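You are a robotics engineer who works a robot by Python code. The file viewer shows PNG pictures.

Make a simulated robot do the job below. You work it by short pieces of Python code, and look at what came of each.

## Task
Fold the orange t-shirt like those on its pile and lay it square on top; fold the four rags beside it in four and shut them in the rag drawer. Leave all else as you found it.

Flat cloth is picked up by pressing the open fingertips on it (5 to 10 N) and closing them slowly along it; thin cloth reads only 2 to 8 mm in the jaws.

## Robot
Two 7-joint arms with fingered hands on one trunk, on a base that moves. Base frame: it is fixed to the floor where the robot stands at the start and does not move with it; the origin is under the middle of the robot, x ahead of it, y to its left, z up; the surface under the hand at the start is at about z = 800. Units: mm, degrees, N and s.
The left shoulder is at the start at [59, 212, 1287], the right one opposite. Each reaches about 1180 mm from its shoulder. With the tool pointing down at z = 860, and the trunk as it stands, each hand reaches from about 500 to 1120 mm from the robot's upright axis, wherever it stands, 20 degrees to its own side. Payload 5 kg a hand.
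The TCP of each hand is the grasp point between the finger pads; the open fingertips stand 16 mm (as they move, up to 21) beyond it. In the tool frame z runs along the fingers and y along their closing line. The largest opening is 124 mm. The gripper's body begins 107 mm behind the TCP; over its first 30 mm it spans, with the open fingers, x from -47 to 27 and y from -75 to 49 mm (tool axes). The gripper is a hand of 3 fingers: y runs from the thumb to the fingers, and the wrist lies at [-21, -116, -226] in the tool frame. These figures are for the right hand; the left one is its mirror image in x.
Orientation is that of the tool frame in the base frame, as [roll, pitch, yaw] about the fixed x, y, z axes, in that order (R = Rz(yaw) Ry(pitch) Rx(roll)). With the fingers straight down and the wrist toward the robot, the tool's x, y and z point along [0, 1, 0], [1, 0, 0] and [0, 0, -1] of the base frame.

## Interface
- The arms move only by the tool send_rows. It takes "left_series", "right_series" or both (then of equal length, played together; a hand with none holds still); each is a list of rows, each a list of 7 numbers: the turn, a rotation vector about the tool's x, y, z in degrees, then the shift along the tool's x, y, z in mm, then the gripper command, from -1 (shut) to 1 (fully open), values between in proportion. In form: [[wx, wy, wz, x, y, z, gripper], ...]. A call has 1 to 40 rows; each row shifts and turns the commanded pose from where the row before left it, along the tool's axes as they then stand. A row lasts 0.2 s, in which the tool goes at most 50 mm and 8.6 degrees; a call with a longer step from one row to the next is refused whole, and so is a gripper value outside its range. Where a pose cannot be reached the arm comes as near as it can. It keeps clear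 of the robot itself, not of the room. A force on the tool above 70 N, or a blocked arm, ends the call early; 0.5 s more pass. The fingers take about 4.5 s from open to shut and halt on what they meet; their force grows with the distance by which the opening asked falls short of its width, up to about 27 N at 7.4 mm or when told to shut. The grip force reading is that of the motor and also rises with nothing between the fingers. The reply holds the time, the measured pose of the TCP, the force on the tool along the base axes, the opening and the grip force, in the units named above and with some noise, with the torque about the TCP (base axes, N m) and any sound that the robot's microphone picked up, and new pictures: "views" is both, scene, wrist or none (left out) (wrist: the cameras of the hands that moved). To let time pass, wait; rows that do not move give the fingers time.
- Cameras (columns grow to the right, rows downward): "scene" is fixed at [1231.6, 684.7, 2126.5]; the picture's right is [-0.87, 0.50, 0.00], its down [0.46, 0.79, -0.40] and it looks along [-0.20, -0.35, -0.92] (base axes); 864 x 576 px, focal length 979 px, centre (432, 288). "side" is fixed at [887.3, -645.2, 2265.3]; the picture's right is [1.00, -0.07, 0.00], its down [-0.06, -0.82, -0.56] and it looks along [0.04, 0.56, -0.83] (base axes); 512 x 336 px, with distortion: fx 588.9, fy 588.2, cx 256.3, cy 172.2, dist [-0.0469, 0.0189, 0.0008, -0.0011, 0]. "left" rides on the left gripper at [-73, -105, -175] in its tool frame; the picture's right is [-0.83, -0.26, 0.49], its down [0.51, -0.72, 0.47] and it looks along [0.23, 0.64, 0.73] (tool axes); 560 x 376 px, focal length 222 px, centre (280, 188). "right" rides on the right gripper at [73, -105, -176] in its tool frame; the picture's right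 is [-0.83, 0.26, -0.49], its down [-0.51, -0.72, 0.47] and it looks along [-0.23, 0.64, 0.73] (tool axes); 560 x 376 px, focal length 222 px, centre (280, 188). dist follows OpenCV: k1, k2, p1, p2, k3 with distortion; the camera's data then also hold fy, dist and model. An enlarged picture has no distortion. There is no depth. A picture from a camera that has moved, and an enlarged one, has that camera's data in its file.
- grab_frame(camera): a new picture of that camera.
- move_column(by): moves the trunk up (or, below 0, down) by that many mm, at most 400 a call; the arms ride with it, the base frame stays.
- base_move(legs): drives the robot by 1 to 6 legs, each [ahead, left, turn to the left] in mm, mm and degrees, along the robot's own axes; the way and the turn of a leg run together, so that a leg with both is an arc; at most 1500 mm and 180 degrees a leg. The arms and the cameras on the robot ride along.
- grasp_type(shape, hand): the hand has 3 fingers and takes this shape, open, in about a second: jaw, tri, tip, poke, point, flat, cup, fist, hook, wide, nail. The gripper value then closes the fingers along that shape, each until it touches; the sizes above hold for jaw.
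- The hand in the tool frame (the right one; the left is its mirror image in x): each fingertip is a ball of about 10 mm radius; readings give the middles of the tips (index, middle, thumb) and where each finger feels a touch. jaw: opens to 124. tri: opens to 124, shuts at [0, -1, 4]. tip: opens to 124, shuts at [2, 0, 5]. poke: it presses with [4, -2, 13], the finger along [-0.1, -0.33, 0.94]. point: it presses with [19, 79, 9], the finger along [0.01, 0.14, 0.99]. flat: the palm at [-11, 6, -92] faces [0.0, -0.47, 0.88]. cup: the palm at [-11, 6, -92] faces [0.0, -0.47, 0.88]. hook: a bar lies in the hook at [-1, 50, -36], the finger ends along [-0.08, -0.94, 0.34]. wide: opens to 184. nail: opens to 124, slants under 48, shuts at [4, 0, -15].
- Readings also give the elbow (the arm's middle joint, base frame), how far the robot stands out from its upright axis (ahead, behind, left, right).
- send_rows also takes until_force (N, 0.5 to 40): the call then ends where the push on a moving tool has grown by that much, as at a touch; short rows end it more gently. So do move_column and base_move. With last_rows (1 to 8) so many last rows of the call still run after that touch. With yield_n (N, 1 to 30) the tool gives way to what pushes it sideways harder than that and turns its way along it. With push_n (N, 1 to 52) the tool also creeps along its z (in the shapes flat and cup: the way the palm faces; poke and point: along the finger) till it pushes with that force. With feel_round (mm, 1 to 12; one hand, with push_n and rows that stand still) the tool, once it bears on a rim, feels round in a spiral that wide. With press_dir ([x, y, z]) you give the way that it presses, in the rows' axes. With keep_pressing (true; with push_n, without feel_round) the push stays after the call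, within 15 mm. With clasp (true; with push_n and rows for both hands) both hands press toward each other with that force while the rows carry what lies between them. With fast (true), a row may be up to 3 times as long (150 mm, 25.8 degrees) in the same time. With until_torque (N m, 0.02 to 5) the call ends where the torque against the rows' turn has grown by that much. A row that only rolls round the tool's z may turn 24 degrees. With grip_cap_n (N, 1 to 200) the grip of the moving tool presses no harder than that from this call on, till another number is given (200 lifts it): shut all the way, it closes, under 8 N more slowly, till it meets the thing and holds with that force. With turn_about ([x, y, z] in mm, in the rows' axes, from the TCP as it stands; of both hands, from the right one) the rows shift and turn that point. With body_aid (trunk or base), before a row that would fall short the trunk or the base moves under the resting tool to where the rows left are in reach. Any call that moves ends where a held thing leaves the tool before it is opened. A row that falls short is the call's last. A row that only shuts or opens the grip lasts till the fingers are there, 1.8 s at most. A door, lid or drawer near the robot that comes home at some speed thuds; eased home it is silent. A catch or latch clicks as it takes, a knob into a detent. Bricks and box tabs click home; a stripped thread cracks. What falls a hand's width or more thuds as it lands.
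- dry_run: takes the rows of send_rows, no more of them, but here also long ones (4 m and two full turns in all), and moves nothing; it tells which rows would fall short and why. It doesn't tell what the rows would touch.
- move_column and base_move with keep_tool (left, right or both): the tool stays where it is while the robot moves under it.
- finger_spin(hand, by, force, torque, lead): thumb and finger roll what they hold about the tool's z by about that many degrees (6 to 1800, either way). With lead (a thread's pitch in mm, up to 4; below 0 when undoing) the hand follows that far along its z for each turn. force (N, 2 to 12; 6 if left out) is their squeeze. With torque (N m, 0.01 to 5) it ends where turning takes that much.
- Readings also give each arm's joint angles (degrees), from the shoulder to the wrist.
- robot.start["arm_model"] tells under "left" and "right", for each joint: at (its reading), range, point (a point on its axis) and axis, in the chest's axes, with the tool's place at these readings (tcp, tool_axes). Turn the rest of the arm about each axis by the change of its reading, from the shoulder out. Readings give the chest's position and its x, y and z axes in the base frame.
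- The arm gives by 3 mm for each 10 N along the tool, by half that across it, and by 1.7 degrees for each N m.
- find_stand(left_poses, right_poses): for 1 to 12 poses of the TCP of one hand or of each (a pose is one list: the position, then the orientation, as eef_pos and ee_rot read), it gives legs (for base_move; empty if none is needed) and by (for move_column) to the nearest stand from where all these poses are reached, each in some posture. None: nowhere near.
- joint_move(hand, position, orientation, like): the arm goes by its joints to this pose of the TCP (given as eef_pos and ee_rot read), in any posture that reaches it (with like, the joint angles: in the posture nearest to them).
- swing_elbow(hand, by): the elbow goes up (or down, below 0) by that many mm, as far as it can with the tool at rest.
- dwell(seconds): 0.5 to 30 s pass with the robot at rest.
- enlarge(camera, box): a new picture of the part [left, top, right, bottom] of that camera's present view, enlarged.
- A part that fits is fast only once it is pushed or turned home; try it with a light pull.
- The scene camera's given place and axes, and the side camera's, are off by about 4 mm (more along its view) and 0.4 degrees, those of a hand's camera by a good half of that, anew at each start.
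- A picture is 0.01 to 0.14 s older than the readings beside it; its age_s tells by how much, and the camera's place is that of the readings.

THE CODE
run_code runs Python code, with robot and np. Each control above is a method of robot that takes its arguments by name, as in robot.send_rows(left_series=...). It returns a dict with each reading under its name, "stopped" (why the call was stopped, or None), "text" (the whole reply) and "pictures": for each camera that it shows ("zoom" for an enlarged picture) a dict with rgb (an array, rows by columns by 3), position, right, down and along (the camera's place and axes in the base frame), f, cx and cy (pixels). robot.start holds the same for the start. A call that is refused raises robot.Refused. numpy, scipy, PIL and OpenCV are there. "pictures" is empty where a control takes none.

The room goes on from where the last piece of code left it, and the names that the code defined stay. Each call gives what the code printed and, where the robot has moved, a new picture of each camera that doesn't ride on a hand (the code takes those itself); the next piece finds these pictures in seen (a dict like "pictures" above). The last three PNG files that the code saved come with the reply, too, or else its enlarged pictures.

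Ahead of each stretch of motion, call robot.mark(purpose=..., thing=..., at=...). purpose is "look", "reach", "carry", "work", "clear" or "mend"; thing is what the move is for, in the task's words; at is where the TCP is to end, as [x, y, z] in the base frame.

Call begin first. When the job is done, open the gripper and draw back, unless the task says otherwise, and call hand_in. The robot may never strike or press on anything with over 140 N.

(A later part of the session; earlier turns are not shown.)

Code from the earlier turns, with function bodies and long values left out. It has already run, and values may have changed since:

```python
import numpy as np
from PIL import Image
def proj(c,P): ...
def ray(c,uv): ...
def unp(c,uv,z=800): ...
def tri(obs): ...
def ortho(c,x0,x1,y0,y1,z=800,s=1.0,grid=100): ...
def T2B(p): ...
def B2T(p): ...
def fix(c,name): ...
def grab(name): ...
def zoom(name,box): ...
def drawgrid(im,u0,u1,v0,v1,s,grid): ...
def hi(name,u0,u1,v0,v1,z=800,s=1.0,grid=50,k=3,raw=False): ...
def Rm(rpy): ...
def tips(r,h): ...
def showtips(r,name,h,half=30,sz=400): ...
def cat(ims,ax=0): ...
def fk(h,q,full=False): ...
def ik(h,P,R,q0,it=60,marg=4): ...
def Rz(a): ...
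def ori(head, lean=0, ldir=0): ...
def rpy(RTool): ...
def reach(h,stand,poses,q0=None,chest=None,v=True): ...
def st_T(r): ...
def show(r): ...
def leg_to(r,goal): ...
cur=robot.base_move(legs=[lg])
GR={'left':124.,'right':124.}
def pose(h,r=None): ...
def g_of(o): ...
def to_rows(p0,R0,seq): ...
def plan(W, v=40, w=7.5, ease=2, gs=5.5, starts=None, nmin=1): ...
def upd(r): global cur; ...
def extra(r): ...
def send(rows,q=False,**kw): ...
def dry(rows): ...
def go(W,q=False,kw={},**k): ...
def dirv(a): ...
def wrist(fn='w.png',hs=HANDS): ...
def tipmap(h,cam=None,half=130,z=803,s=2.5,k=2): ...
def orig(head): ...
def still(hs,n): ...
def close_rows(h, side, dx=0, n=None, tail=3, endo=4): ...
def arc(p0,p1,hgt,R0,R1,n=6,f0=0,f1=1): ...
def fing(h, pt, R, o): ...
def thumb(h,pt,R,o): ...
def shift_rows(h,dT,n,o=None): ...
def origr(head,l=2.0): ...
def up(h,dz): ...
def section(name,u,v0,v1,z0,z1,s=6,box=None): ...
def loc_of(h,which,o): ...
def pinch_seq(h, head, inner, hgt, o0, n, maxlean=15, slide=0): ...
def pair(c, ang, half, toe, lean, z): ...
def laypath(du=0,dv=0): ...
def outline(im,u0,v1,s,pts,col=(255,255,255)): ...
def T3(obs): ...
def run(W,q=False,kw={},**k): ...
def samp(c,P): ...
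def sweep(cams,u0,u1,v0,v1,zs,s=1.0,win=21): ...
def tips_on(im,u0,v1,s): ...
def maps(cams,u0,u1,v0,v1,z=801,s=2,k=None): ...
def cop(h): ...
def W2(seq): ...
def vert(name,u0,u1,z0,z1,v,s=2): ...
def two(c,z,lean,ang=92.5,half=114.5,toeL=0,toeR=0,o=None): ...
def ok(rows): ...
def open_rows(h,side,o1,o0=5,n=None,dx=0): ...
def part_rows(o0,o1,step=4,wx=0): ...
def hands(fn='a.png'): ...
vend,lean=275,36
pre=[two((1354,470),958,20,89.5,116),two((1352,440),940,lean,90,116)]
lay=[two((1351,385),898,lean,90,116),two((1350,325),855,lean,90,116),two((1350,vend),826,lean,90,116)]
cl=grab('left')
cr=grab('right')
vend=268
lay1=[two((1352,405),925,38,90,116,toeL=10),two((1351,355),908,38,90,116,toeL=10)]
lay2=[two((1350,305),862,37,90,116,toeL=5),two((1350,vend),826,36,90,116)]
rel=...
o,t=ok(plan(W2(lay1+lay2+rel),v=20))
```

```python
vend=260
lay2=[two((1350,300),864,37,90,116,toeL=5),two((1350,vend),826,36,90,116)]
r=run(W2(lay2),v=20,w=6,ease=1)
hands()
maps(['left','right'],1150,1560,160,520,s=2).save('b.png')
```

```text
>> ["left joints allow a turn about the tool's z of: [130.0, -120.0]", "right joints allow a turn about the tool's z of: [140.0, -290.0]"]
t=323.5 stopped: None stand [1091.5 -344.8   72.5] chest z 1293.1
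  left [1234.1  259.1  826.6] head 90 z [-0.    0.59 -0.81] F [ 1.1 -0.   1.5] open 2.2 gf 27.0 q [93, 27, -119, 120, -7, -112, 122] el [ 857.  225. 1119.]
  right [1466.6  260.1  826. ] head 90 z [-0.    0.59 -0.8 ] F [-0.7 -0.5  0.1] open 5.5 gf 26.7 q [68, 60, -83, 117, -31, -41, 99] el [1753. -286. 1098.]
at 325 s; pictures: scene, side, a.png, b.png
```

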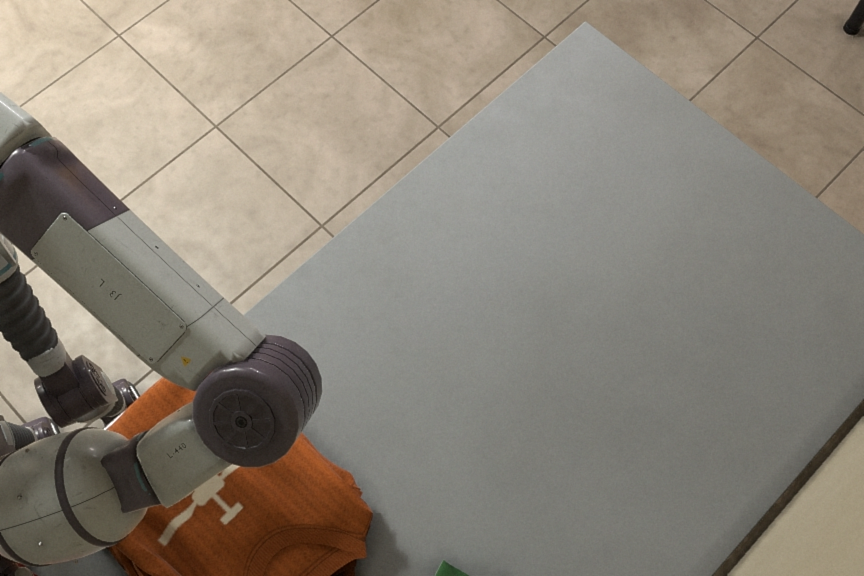

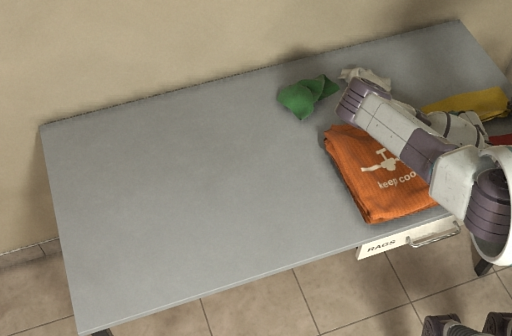

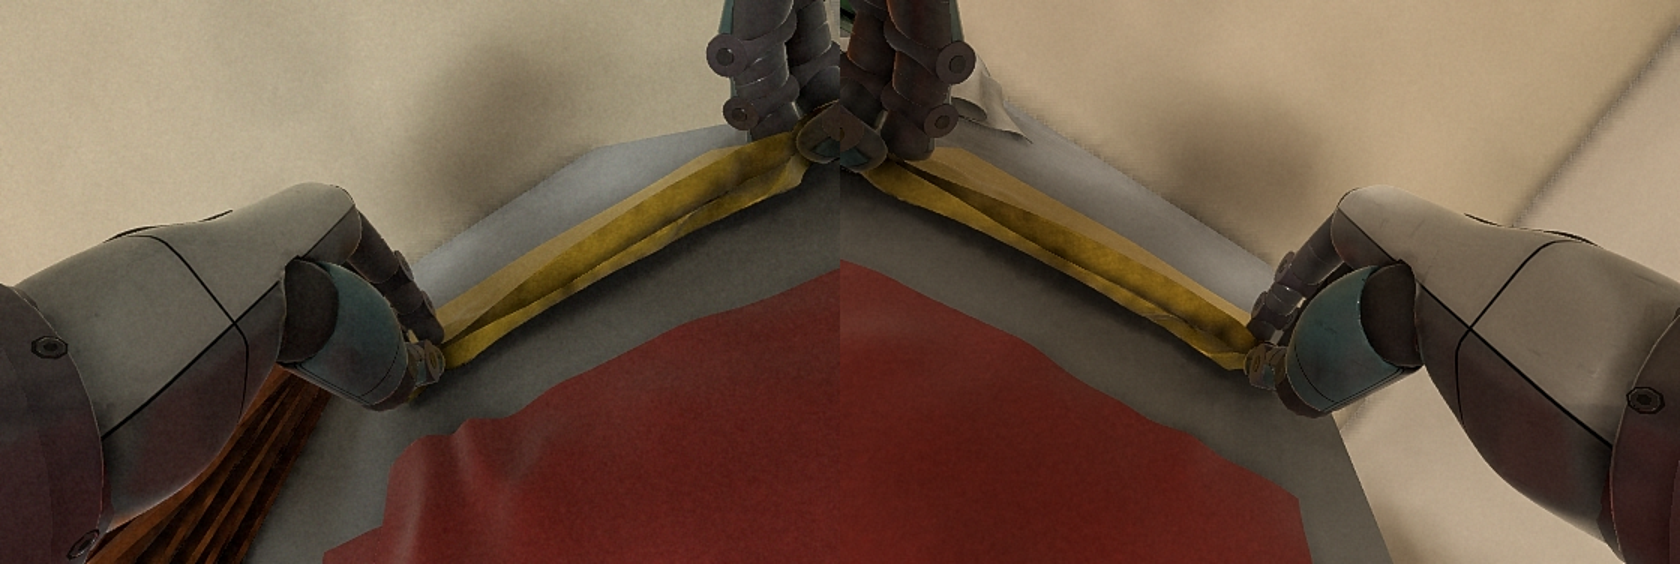

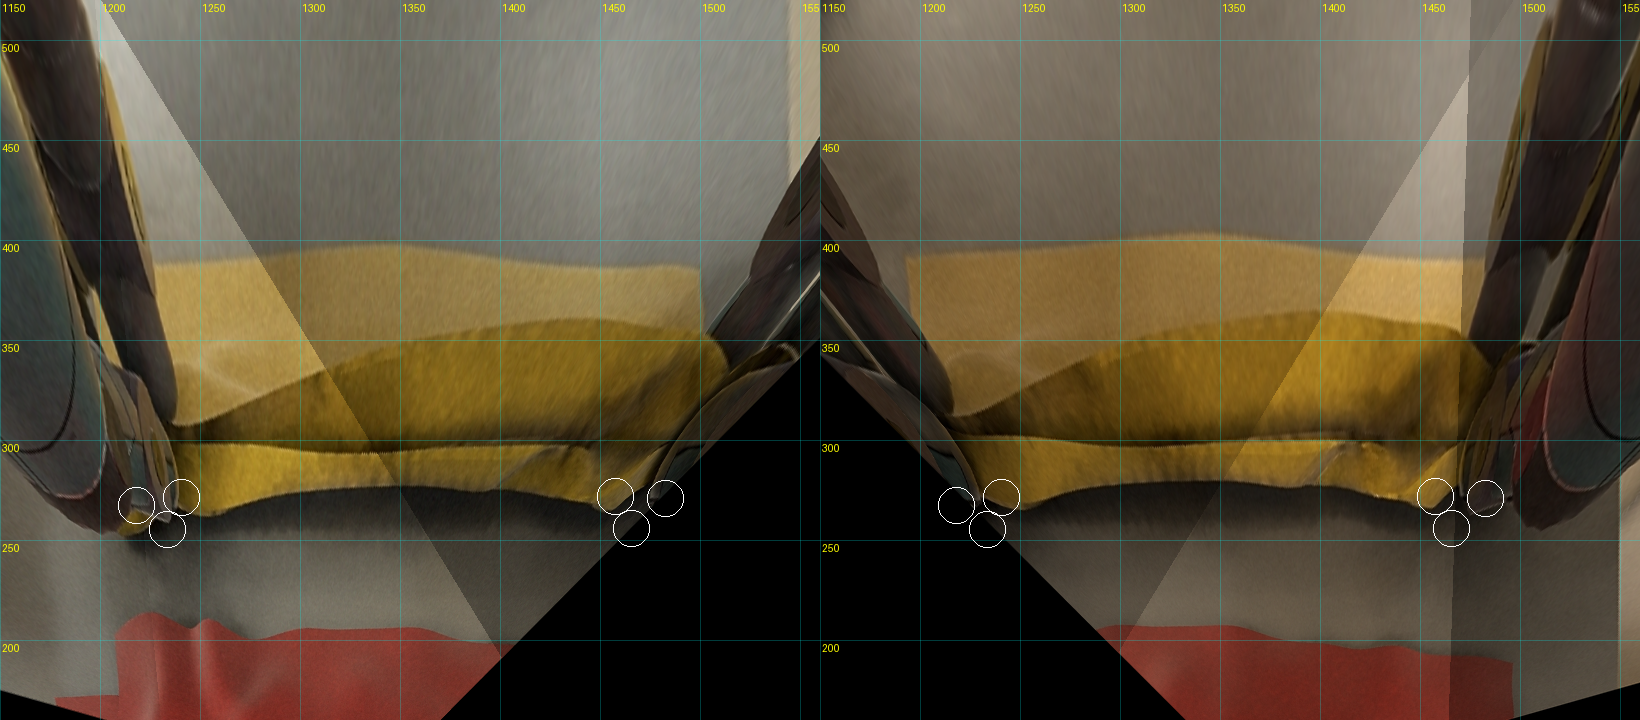

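```python
robot.mark(purpose='clear',thing='yellow rag',at=list(T2B(np.array([1466,290,915.])).round()))
rel=[two((1350,vend-3),829,36,90,116,o=16),two((1350,vend-28),834,36,90,116,o=22),two((1350,vend-26),872,22,90,116,o=40),two((1345,300),925,3,88,118,o=60)]
r=run(W2(rel),v=24,w=7)
hands()
maps(['left','right'],1150,1560,160,520,s=2).save('b.png')
cat([zoom('side',[270,60,400,140])['rgb'],zoom('left',[40,150,280,310])['rgb'],zoom('right',[0,0,210,140])['rgb']],1).save('c.png')
```

```text
>> ["left joints allow a turn about the tool's z of: [260.0, -70.0]", "right joints allow a turn about the tool's z of: [120.0, -210.0]"]
t=328.1 stopped: None stand [1091.5 -344.8   72.5] chest z 1293.6
  left [1227.2  305.4  924.4] head 88 z [ 0.01  0.05 -1.  ] F [0.5 0.2 0.2] open 54.1 gf 0.0 q [102, 39, -97, 121, 36, -90, 102] el [ 764.  228. 1210.]
  right [1462.9  295.9  924.9] head 88 z [ 0.    0.05 -1.  ] F [-0.1 -0.8 -0.1] open 55.0 gf 0.0 q [100, 54, -92, 114, 44, -57, 59] el [1755. -171. 1215.]
at 328 s; pictures: scene, side, a.png, b.png, c.png
```

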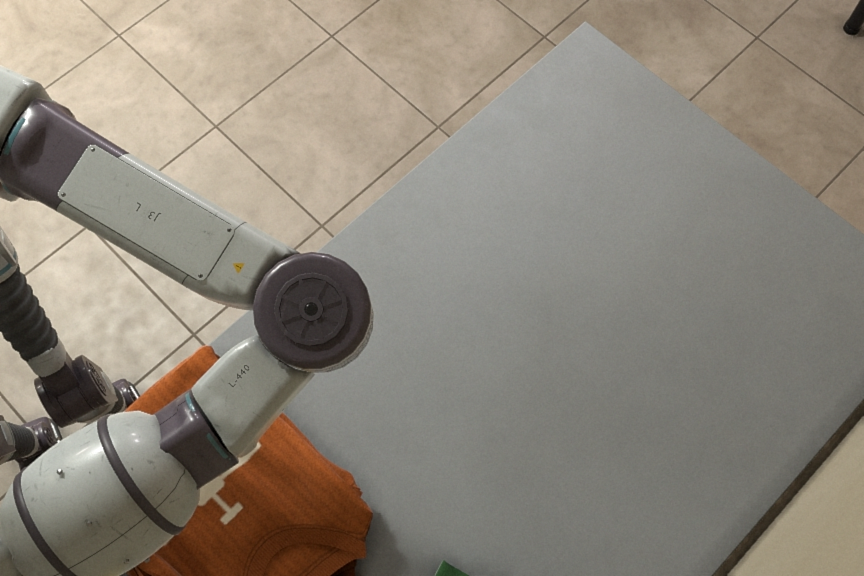

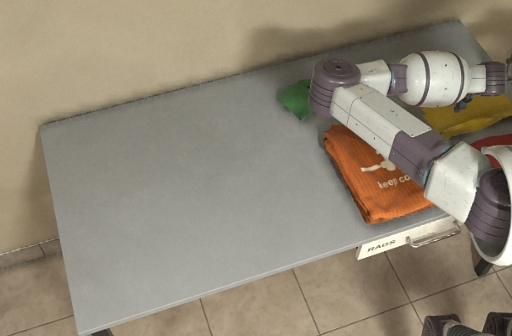

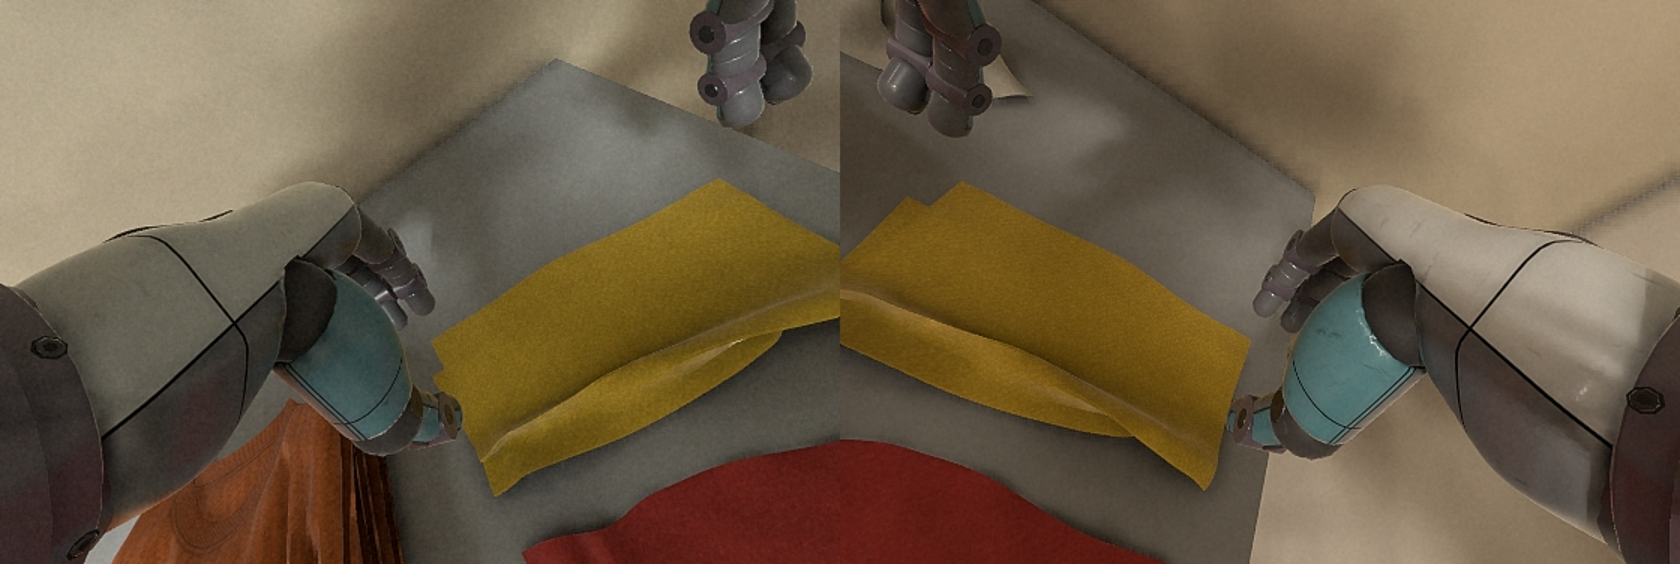

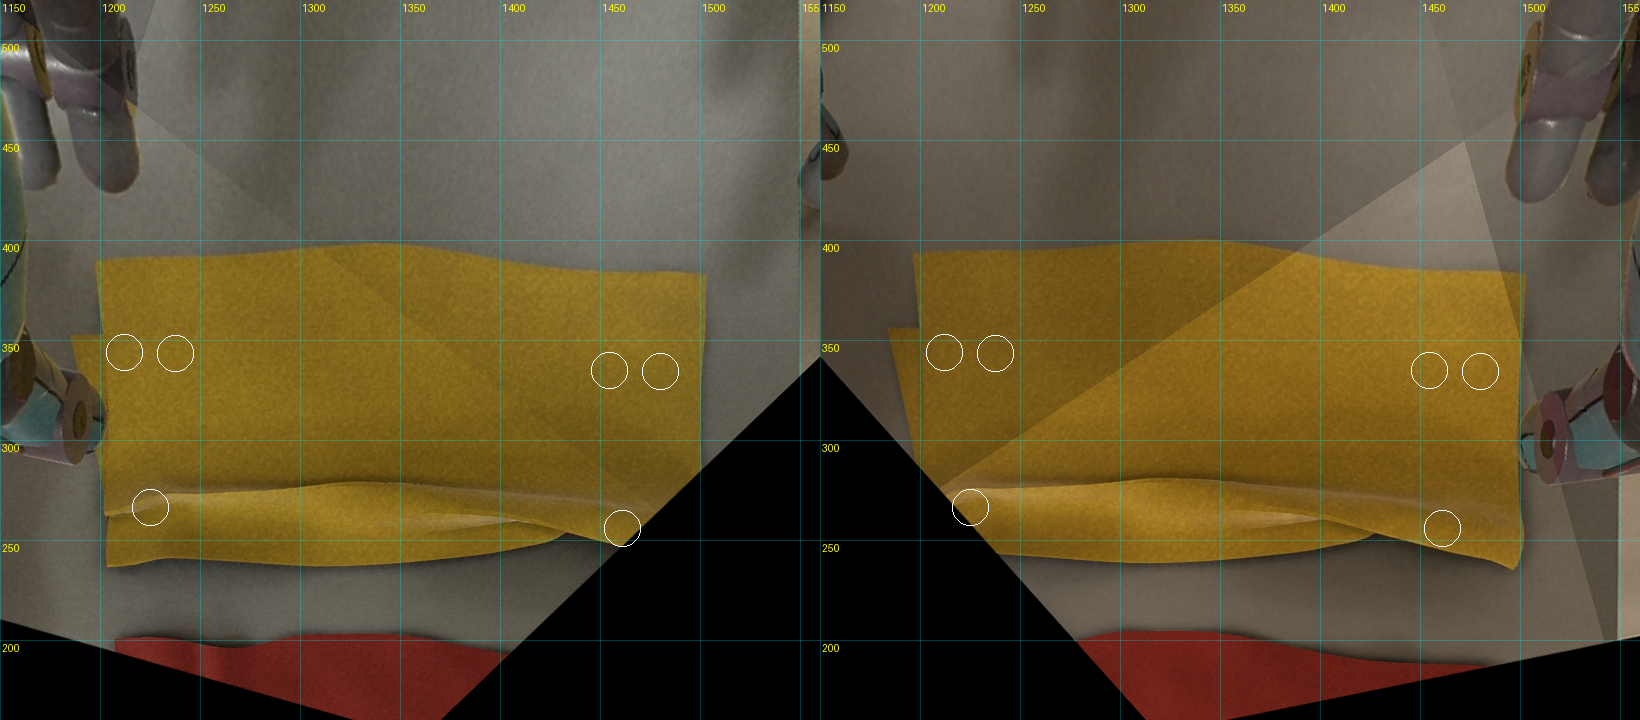

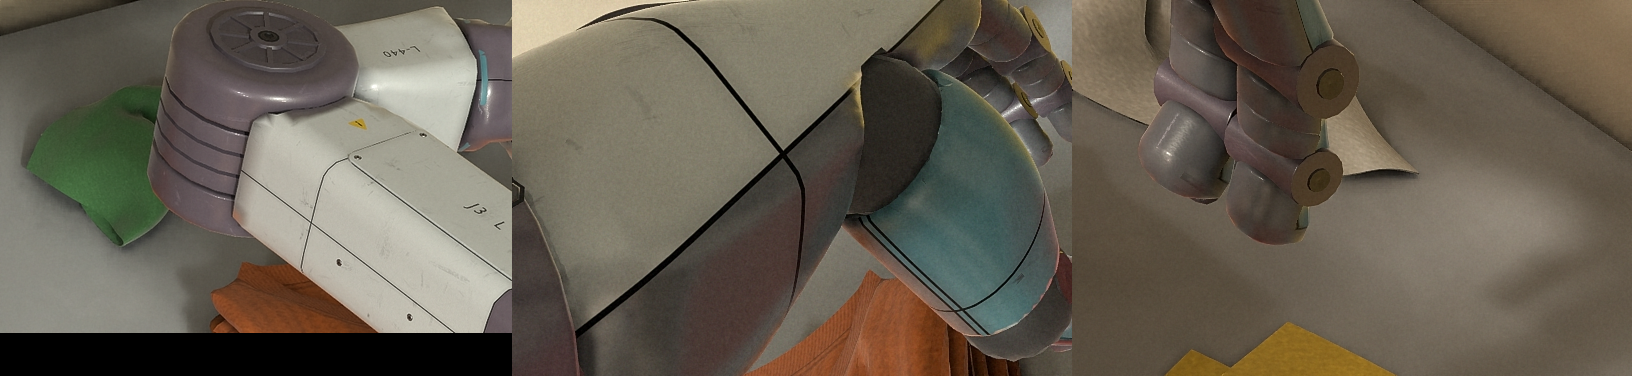

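```python
robot.mark(purpose='reach',thing='white rag',at=list(T2B(np.array([1190,500,930.])).round()))
W={'left':[((1100,400,950),origr(72,3),60),((945,490,935),origr(55,3),62)],'right':[((1330,410,935),origr(105,3),60),((1195,500,930),origr(122,3),62)]}
r=run(W,v=42)
hands()
maps(['left','right'],920,1200,400,680,s=3,z=810).save('b.png')
```

```text
>> ["left joints allow a turn about the tool's z of: [180.0, -150.0]", "right joints allow a turn about the tool's z of: [150.0, -80.0]"]
t=331.0 stopped: None stand [1091.5 -344.8   72.5] chest z 1292.5
  left [944.7 490.2 936.2] head 55 z [ 0.02  0.04 -1.  ] F [ 0.2 -0.1  0.2] open 60.7 gf 0.1 q [109, 70, -101, 102, 70, -38, 24] el [ 552.   95. 1265.]
  right [1194.4  499.3  929.2] head 122 z [-0.03  0.05 -1.  ] F [-0.1 -0.6 -0.1] open 60.7 gf 0.0 q [103, 17, -92, 77, 72, -44, 16] el [1555.   60. 1205.]
at 331 s; pictures: scene, side, a.png, b.png
```

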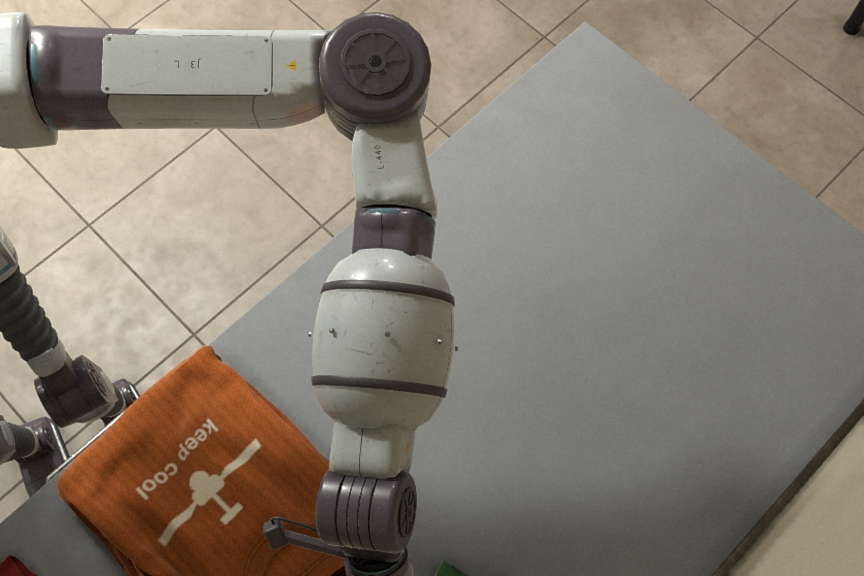

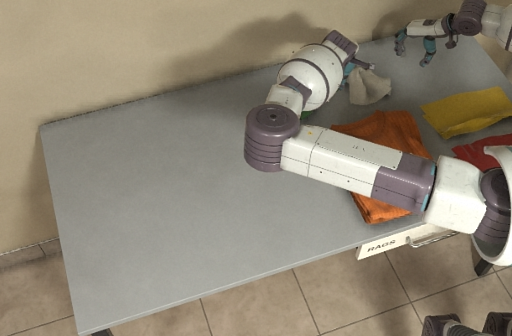

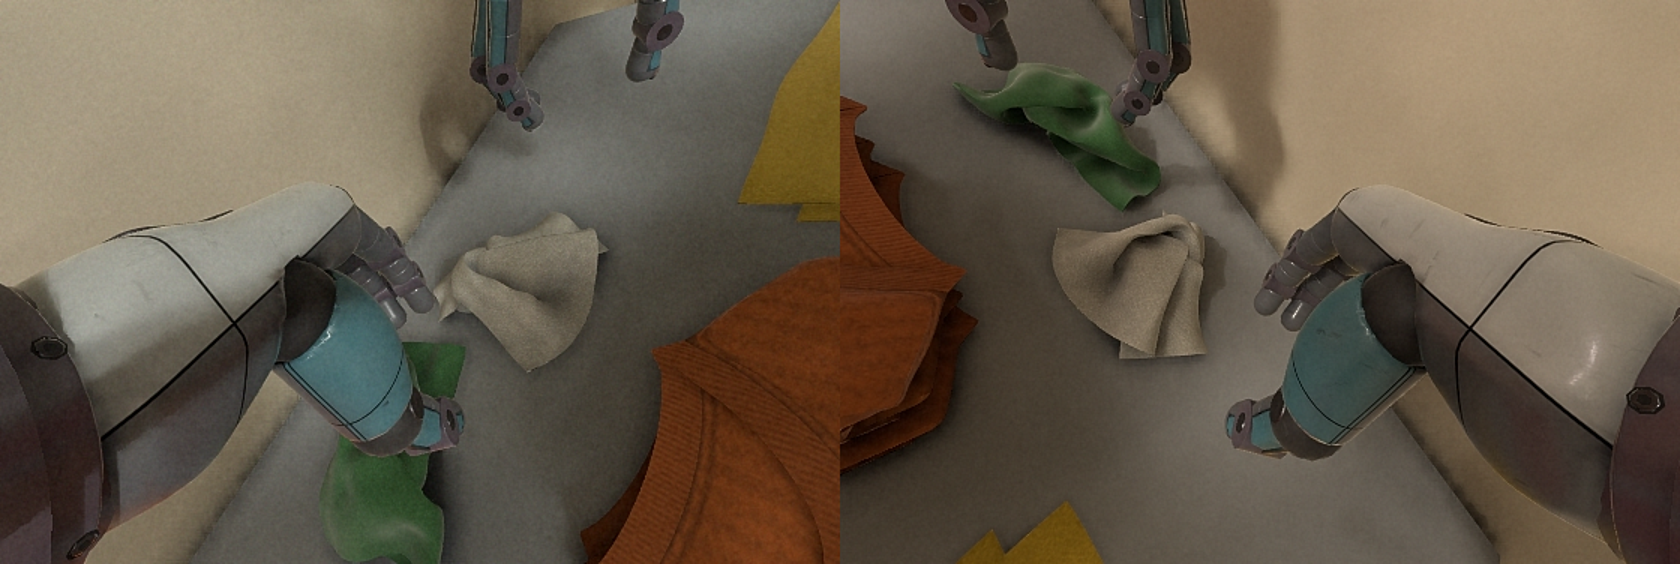

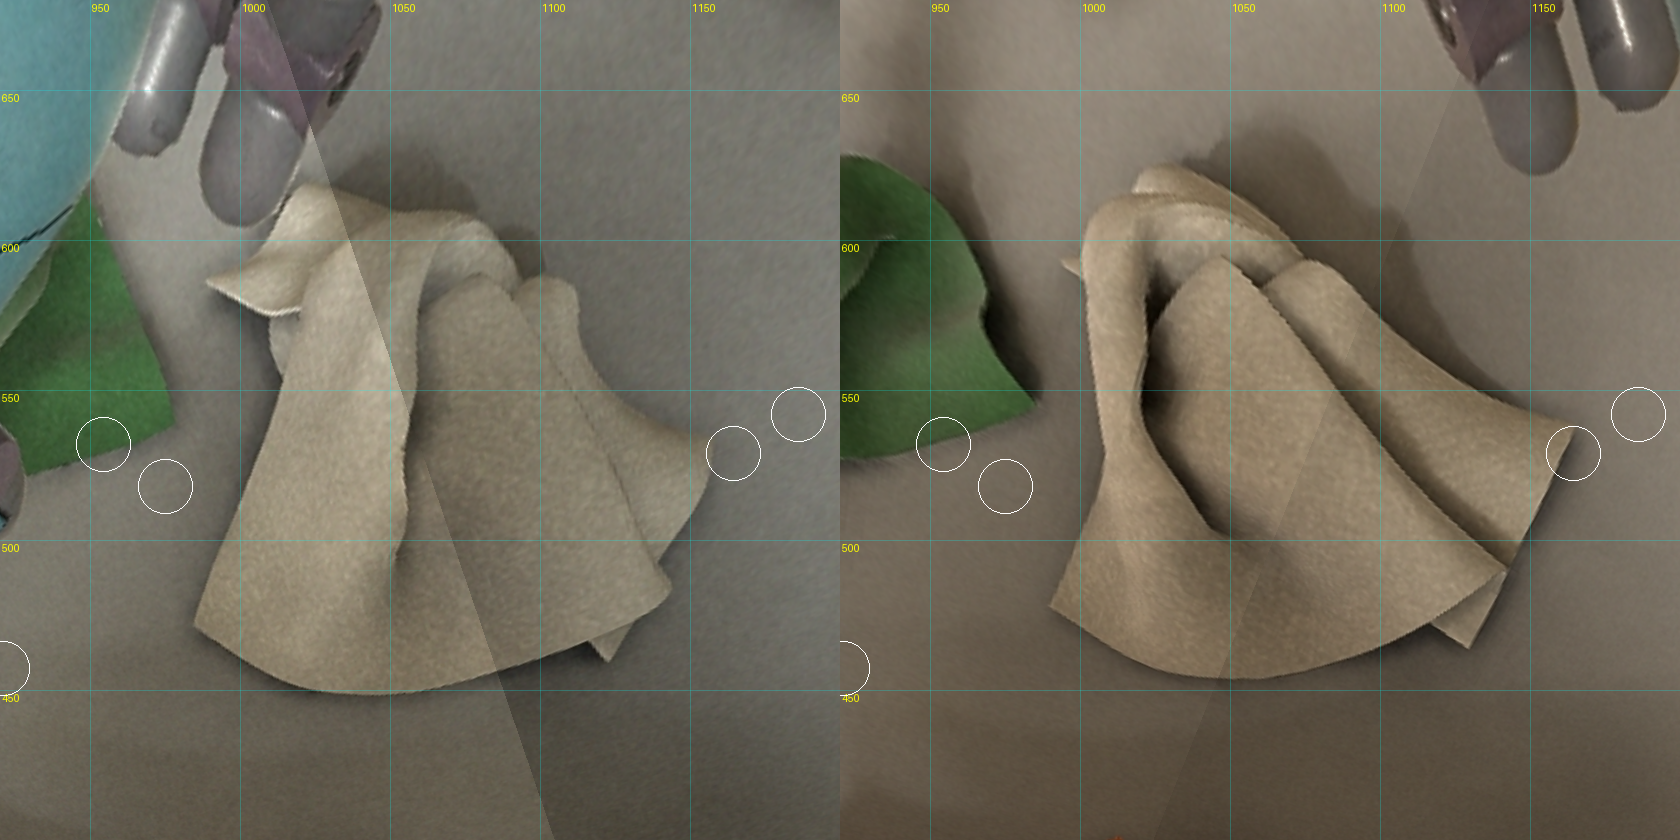

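```python
zl=zoom('left',[280,135,420,255]); zr=zoom('right',[130,135,260,245]); zs=zoom('side',[335,60,400,110])
def up2(z,k=1.6): im=Image.fromarray(z['rgb']); return im.resize((int(im.width*k),int(im.height*k)),Image.LANCZOS)
cat([up2(zl),up2(zr)],1).save('a.png'); up2(zs,2).save('b.png')
zr2=zoom('right',[60,25,230,150]); up2(zr2,2).save('c.png')
```

```text
at 331 s; pictures: a.png, b.png, c.png
```

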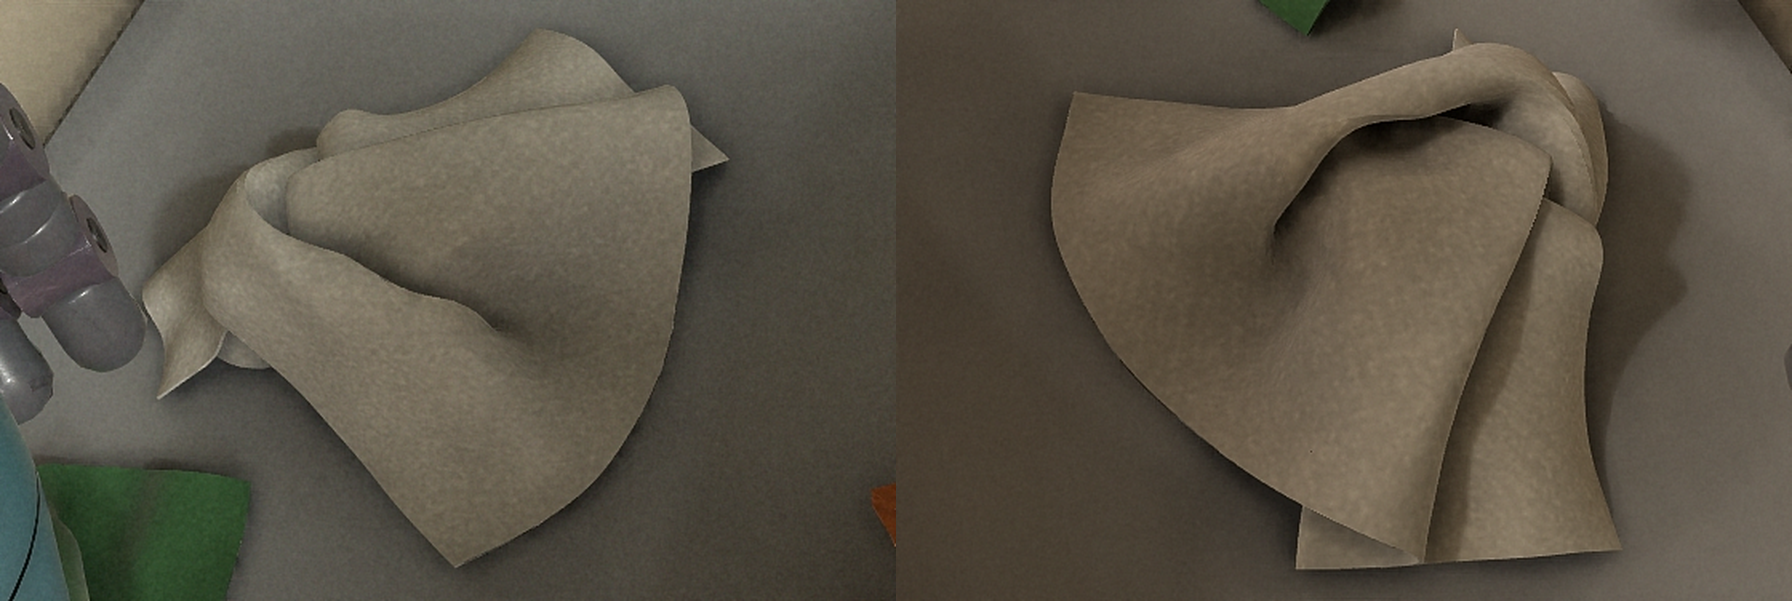

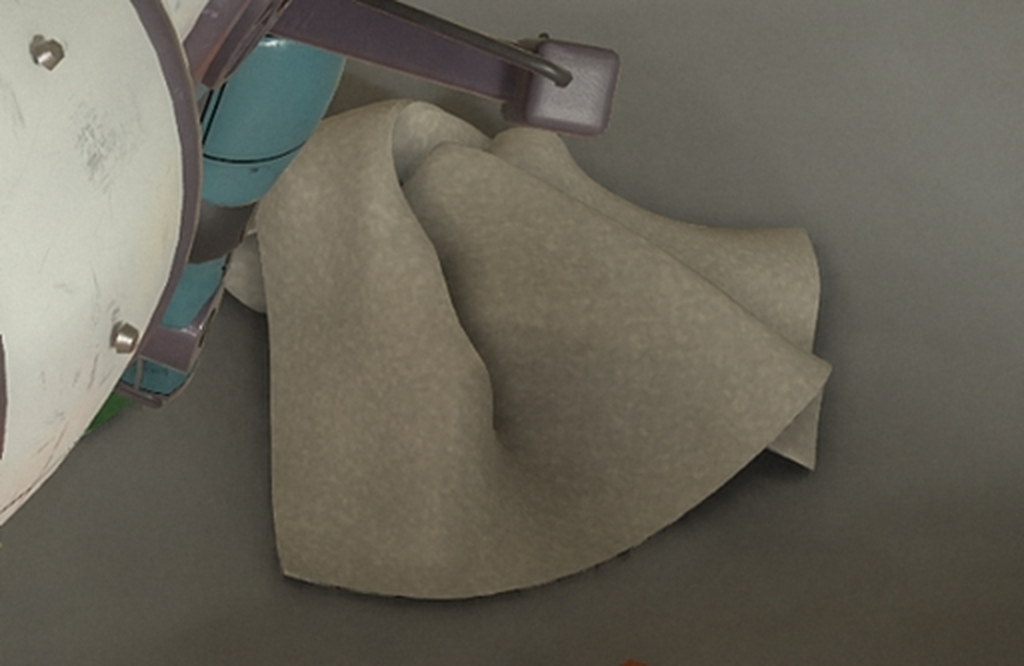

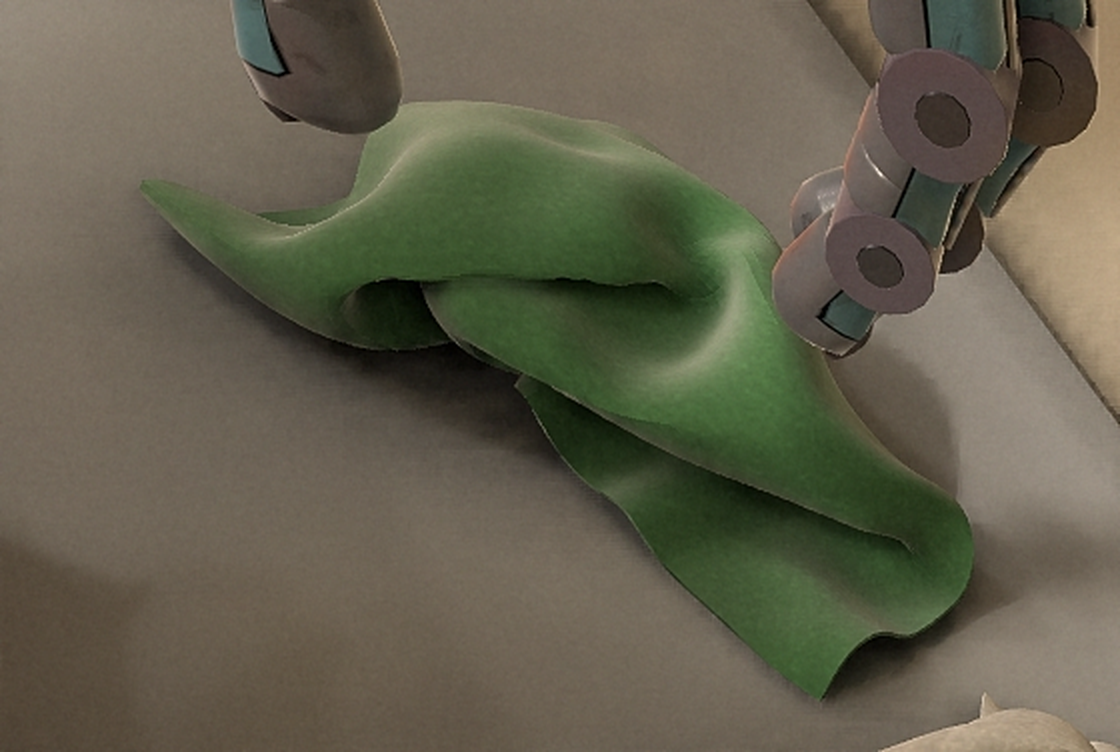

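```python
print(T3([(zl,(457/1.6,568/1.6)),(zr,((1073-896)/1.6,93/1.6))]),T3([(zl,(158/1.6,400/1.6)),(zr,((1457-896)/1.6,29/1.6))]),T3([(zl,(728/1.6,158/1.6)),(zr,((1297-896)/1.6,570/1.6))]))
robot.mark(purpose='reach',thing='white rag',at=list(T2B(np.array([1027,490,818.])).round()))
W={'left':[((990,490,915),origr(85,1),60),((1027,490,868),origr(114,0.4),60)],'right':[((1270,480,960),origr(124,6),60),((1300,470,975),origr(126,10),60)]}
r=run(W,v=35)
hands()
cat([tipmap('left',half=110,z=805,s=3),tipmap('left','right',half=110,z=805,s=3)],1).save('b.png')
```

```text
(array([985.7, 477.3, 802.8]), array([2.9, 2.9])) (array([989.7, 595.4, 802.6]), array([2.8, 2.8])) (array([1128.2,  464.5,  802.5]), array([2.1, 2.1]))
  >> ["left joints allow a turn about the tool's z of: [240.0, -90.0]", "right joints allow a turn about the tool's z of: [180.0, -150.0]"]
t=333.4 stopped: None stand [1091.5 -344.8   72.5] chest z 1294.5
  left [1027.   489.8  868.6] head 114 z [-0.    0.01 -1.  ] F [0.5 0.2 0.2] open 60.1 gf 0.1 q [101, 51, -98, 101, 41, -80, 102] el [ 671.  187. 1215.]
  right [1299.3  469.5  975.2] head 126 z [-0.1   0.14 -0.99] F [ 0.2 -0.6 -0.1] open 60.1 gf 0.3 q [103, 31, -88, 86, 80, -39, 2] el [1647.  -11. 1214.]
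at 333 s; pictures: scene, side, a.png, b.png
```

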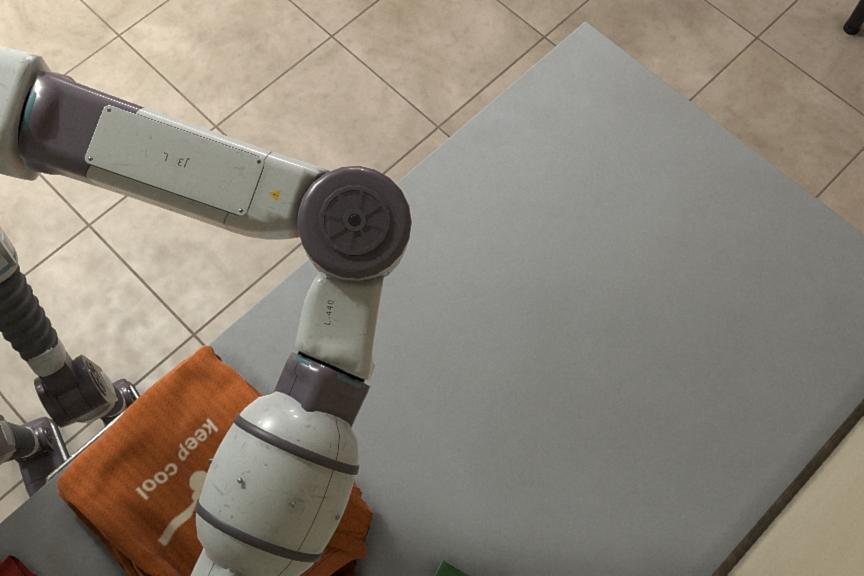

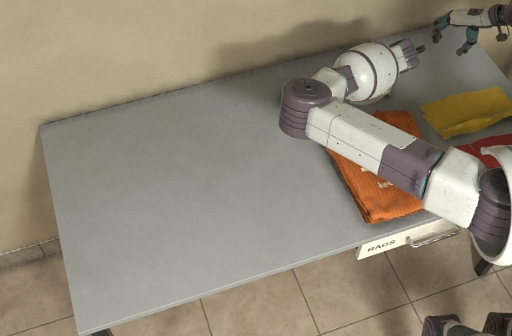

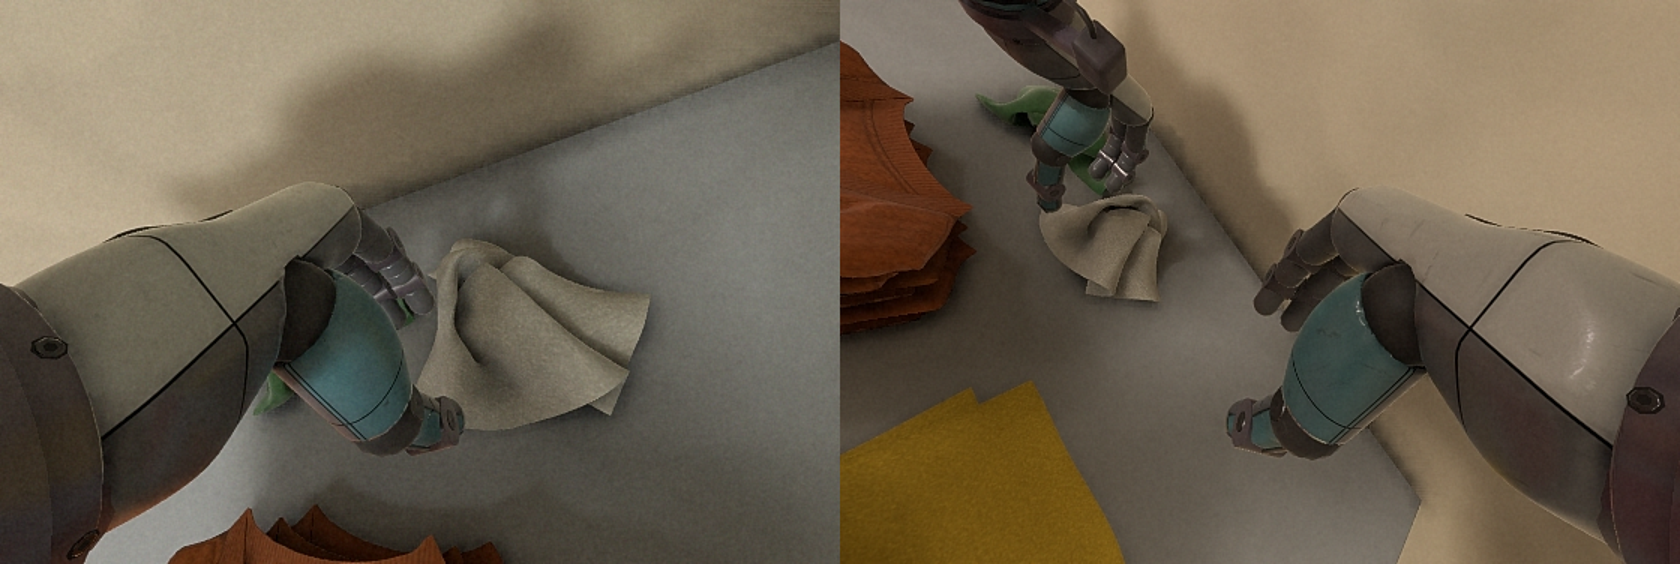

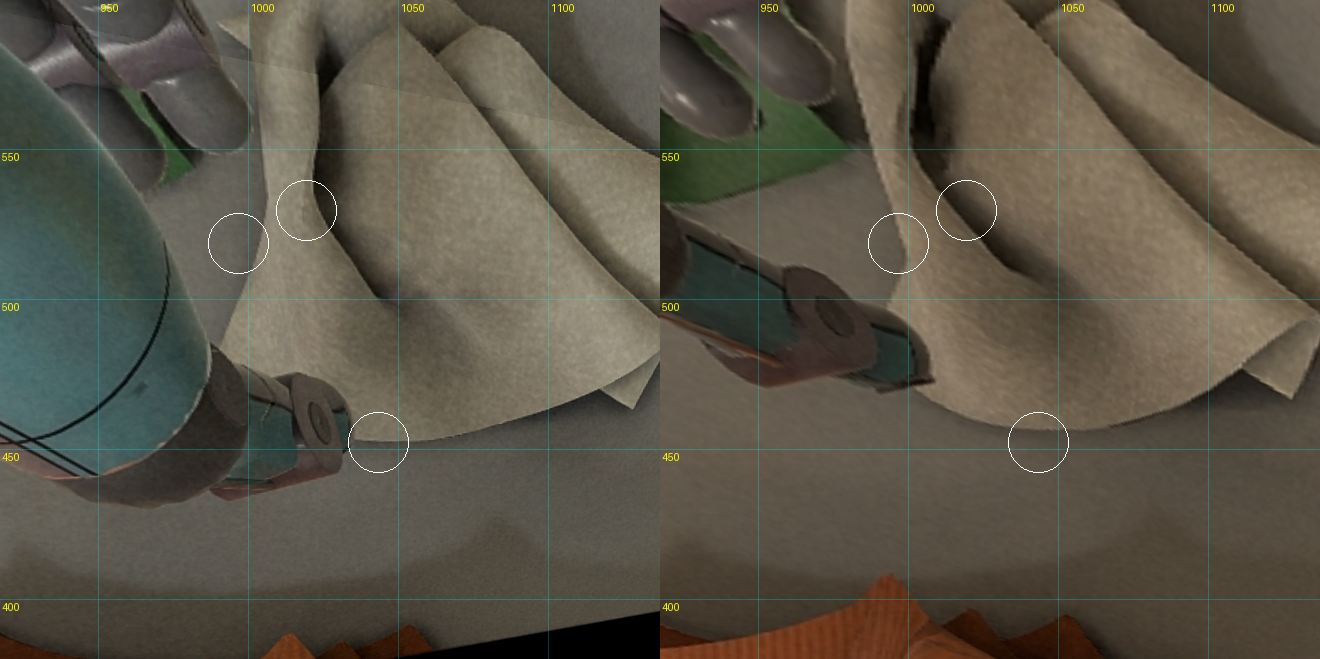

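```python
r=run({'left':[((1029,496,840),None,60),((1030,498,822),origr(114,0.4),60)]},v=14,ease=1,q=True)
robot.mark(purpose='work',thing='white rag',at=list(T2B(np.array([1030,498,818.])).round()))
r=send({'left':still(['left'],3)['left']+close_rows('left',0)},push_n=7); GR['left']=0
print(cur['left_fingertips'])
hands()
cat([tipmap('left',half=130,z=805,s=3),tipmap('left','right',half=130,z=805,s=3)],1).save('b.png')
```

```text
>> ["left joints allow a turn about the tool's z of: [70.0, -100.0]"]
  >> ['left_mean force: [-0.34, 0.33, 6.74]', 'right_mean force: [0.19, -0.66, -0.23]', "left joints allow a turn about the tool's z of: [70.0, -100.0]"]
t=343.3 stopped: None stand [1091.5 -344.8   72.5] chest z 1292.8
  left [1031.1  498.6  819.7] head 114 z [-0.    0.01 -1.  ] F [1.4 0.6 7.2] open 5.1 gf 26.7 q [98, 49, -99, 96, 39, -76, 103] el [ 687.  192. 1191.]
  right [1299.7  468.9  975.3] head 126 z [-0.1   0.14 -0.99] F [-0.1 -0.6 -0.2] open 60.1 gf 0.1 q [103, 31, -88, 86, 80, -39, 3] el [1649.  -10. 1213.]
[[-8.8, 12.7, 3.2], [14.8, 7.9, 1.2], [0.3, -7.4, 2.0]]
at 344 s; pictures: scene, side, a.png, b.png
```

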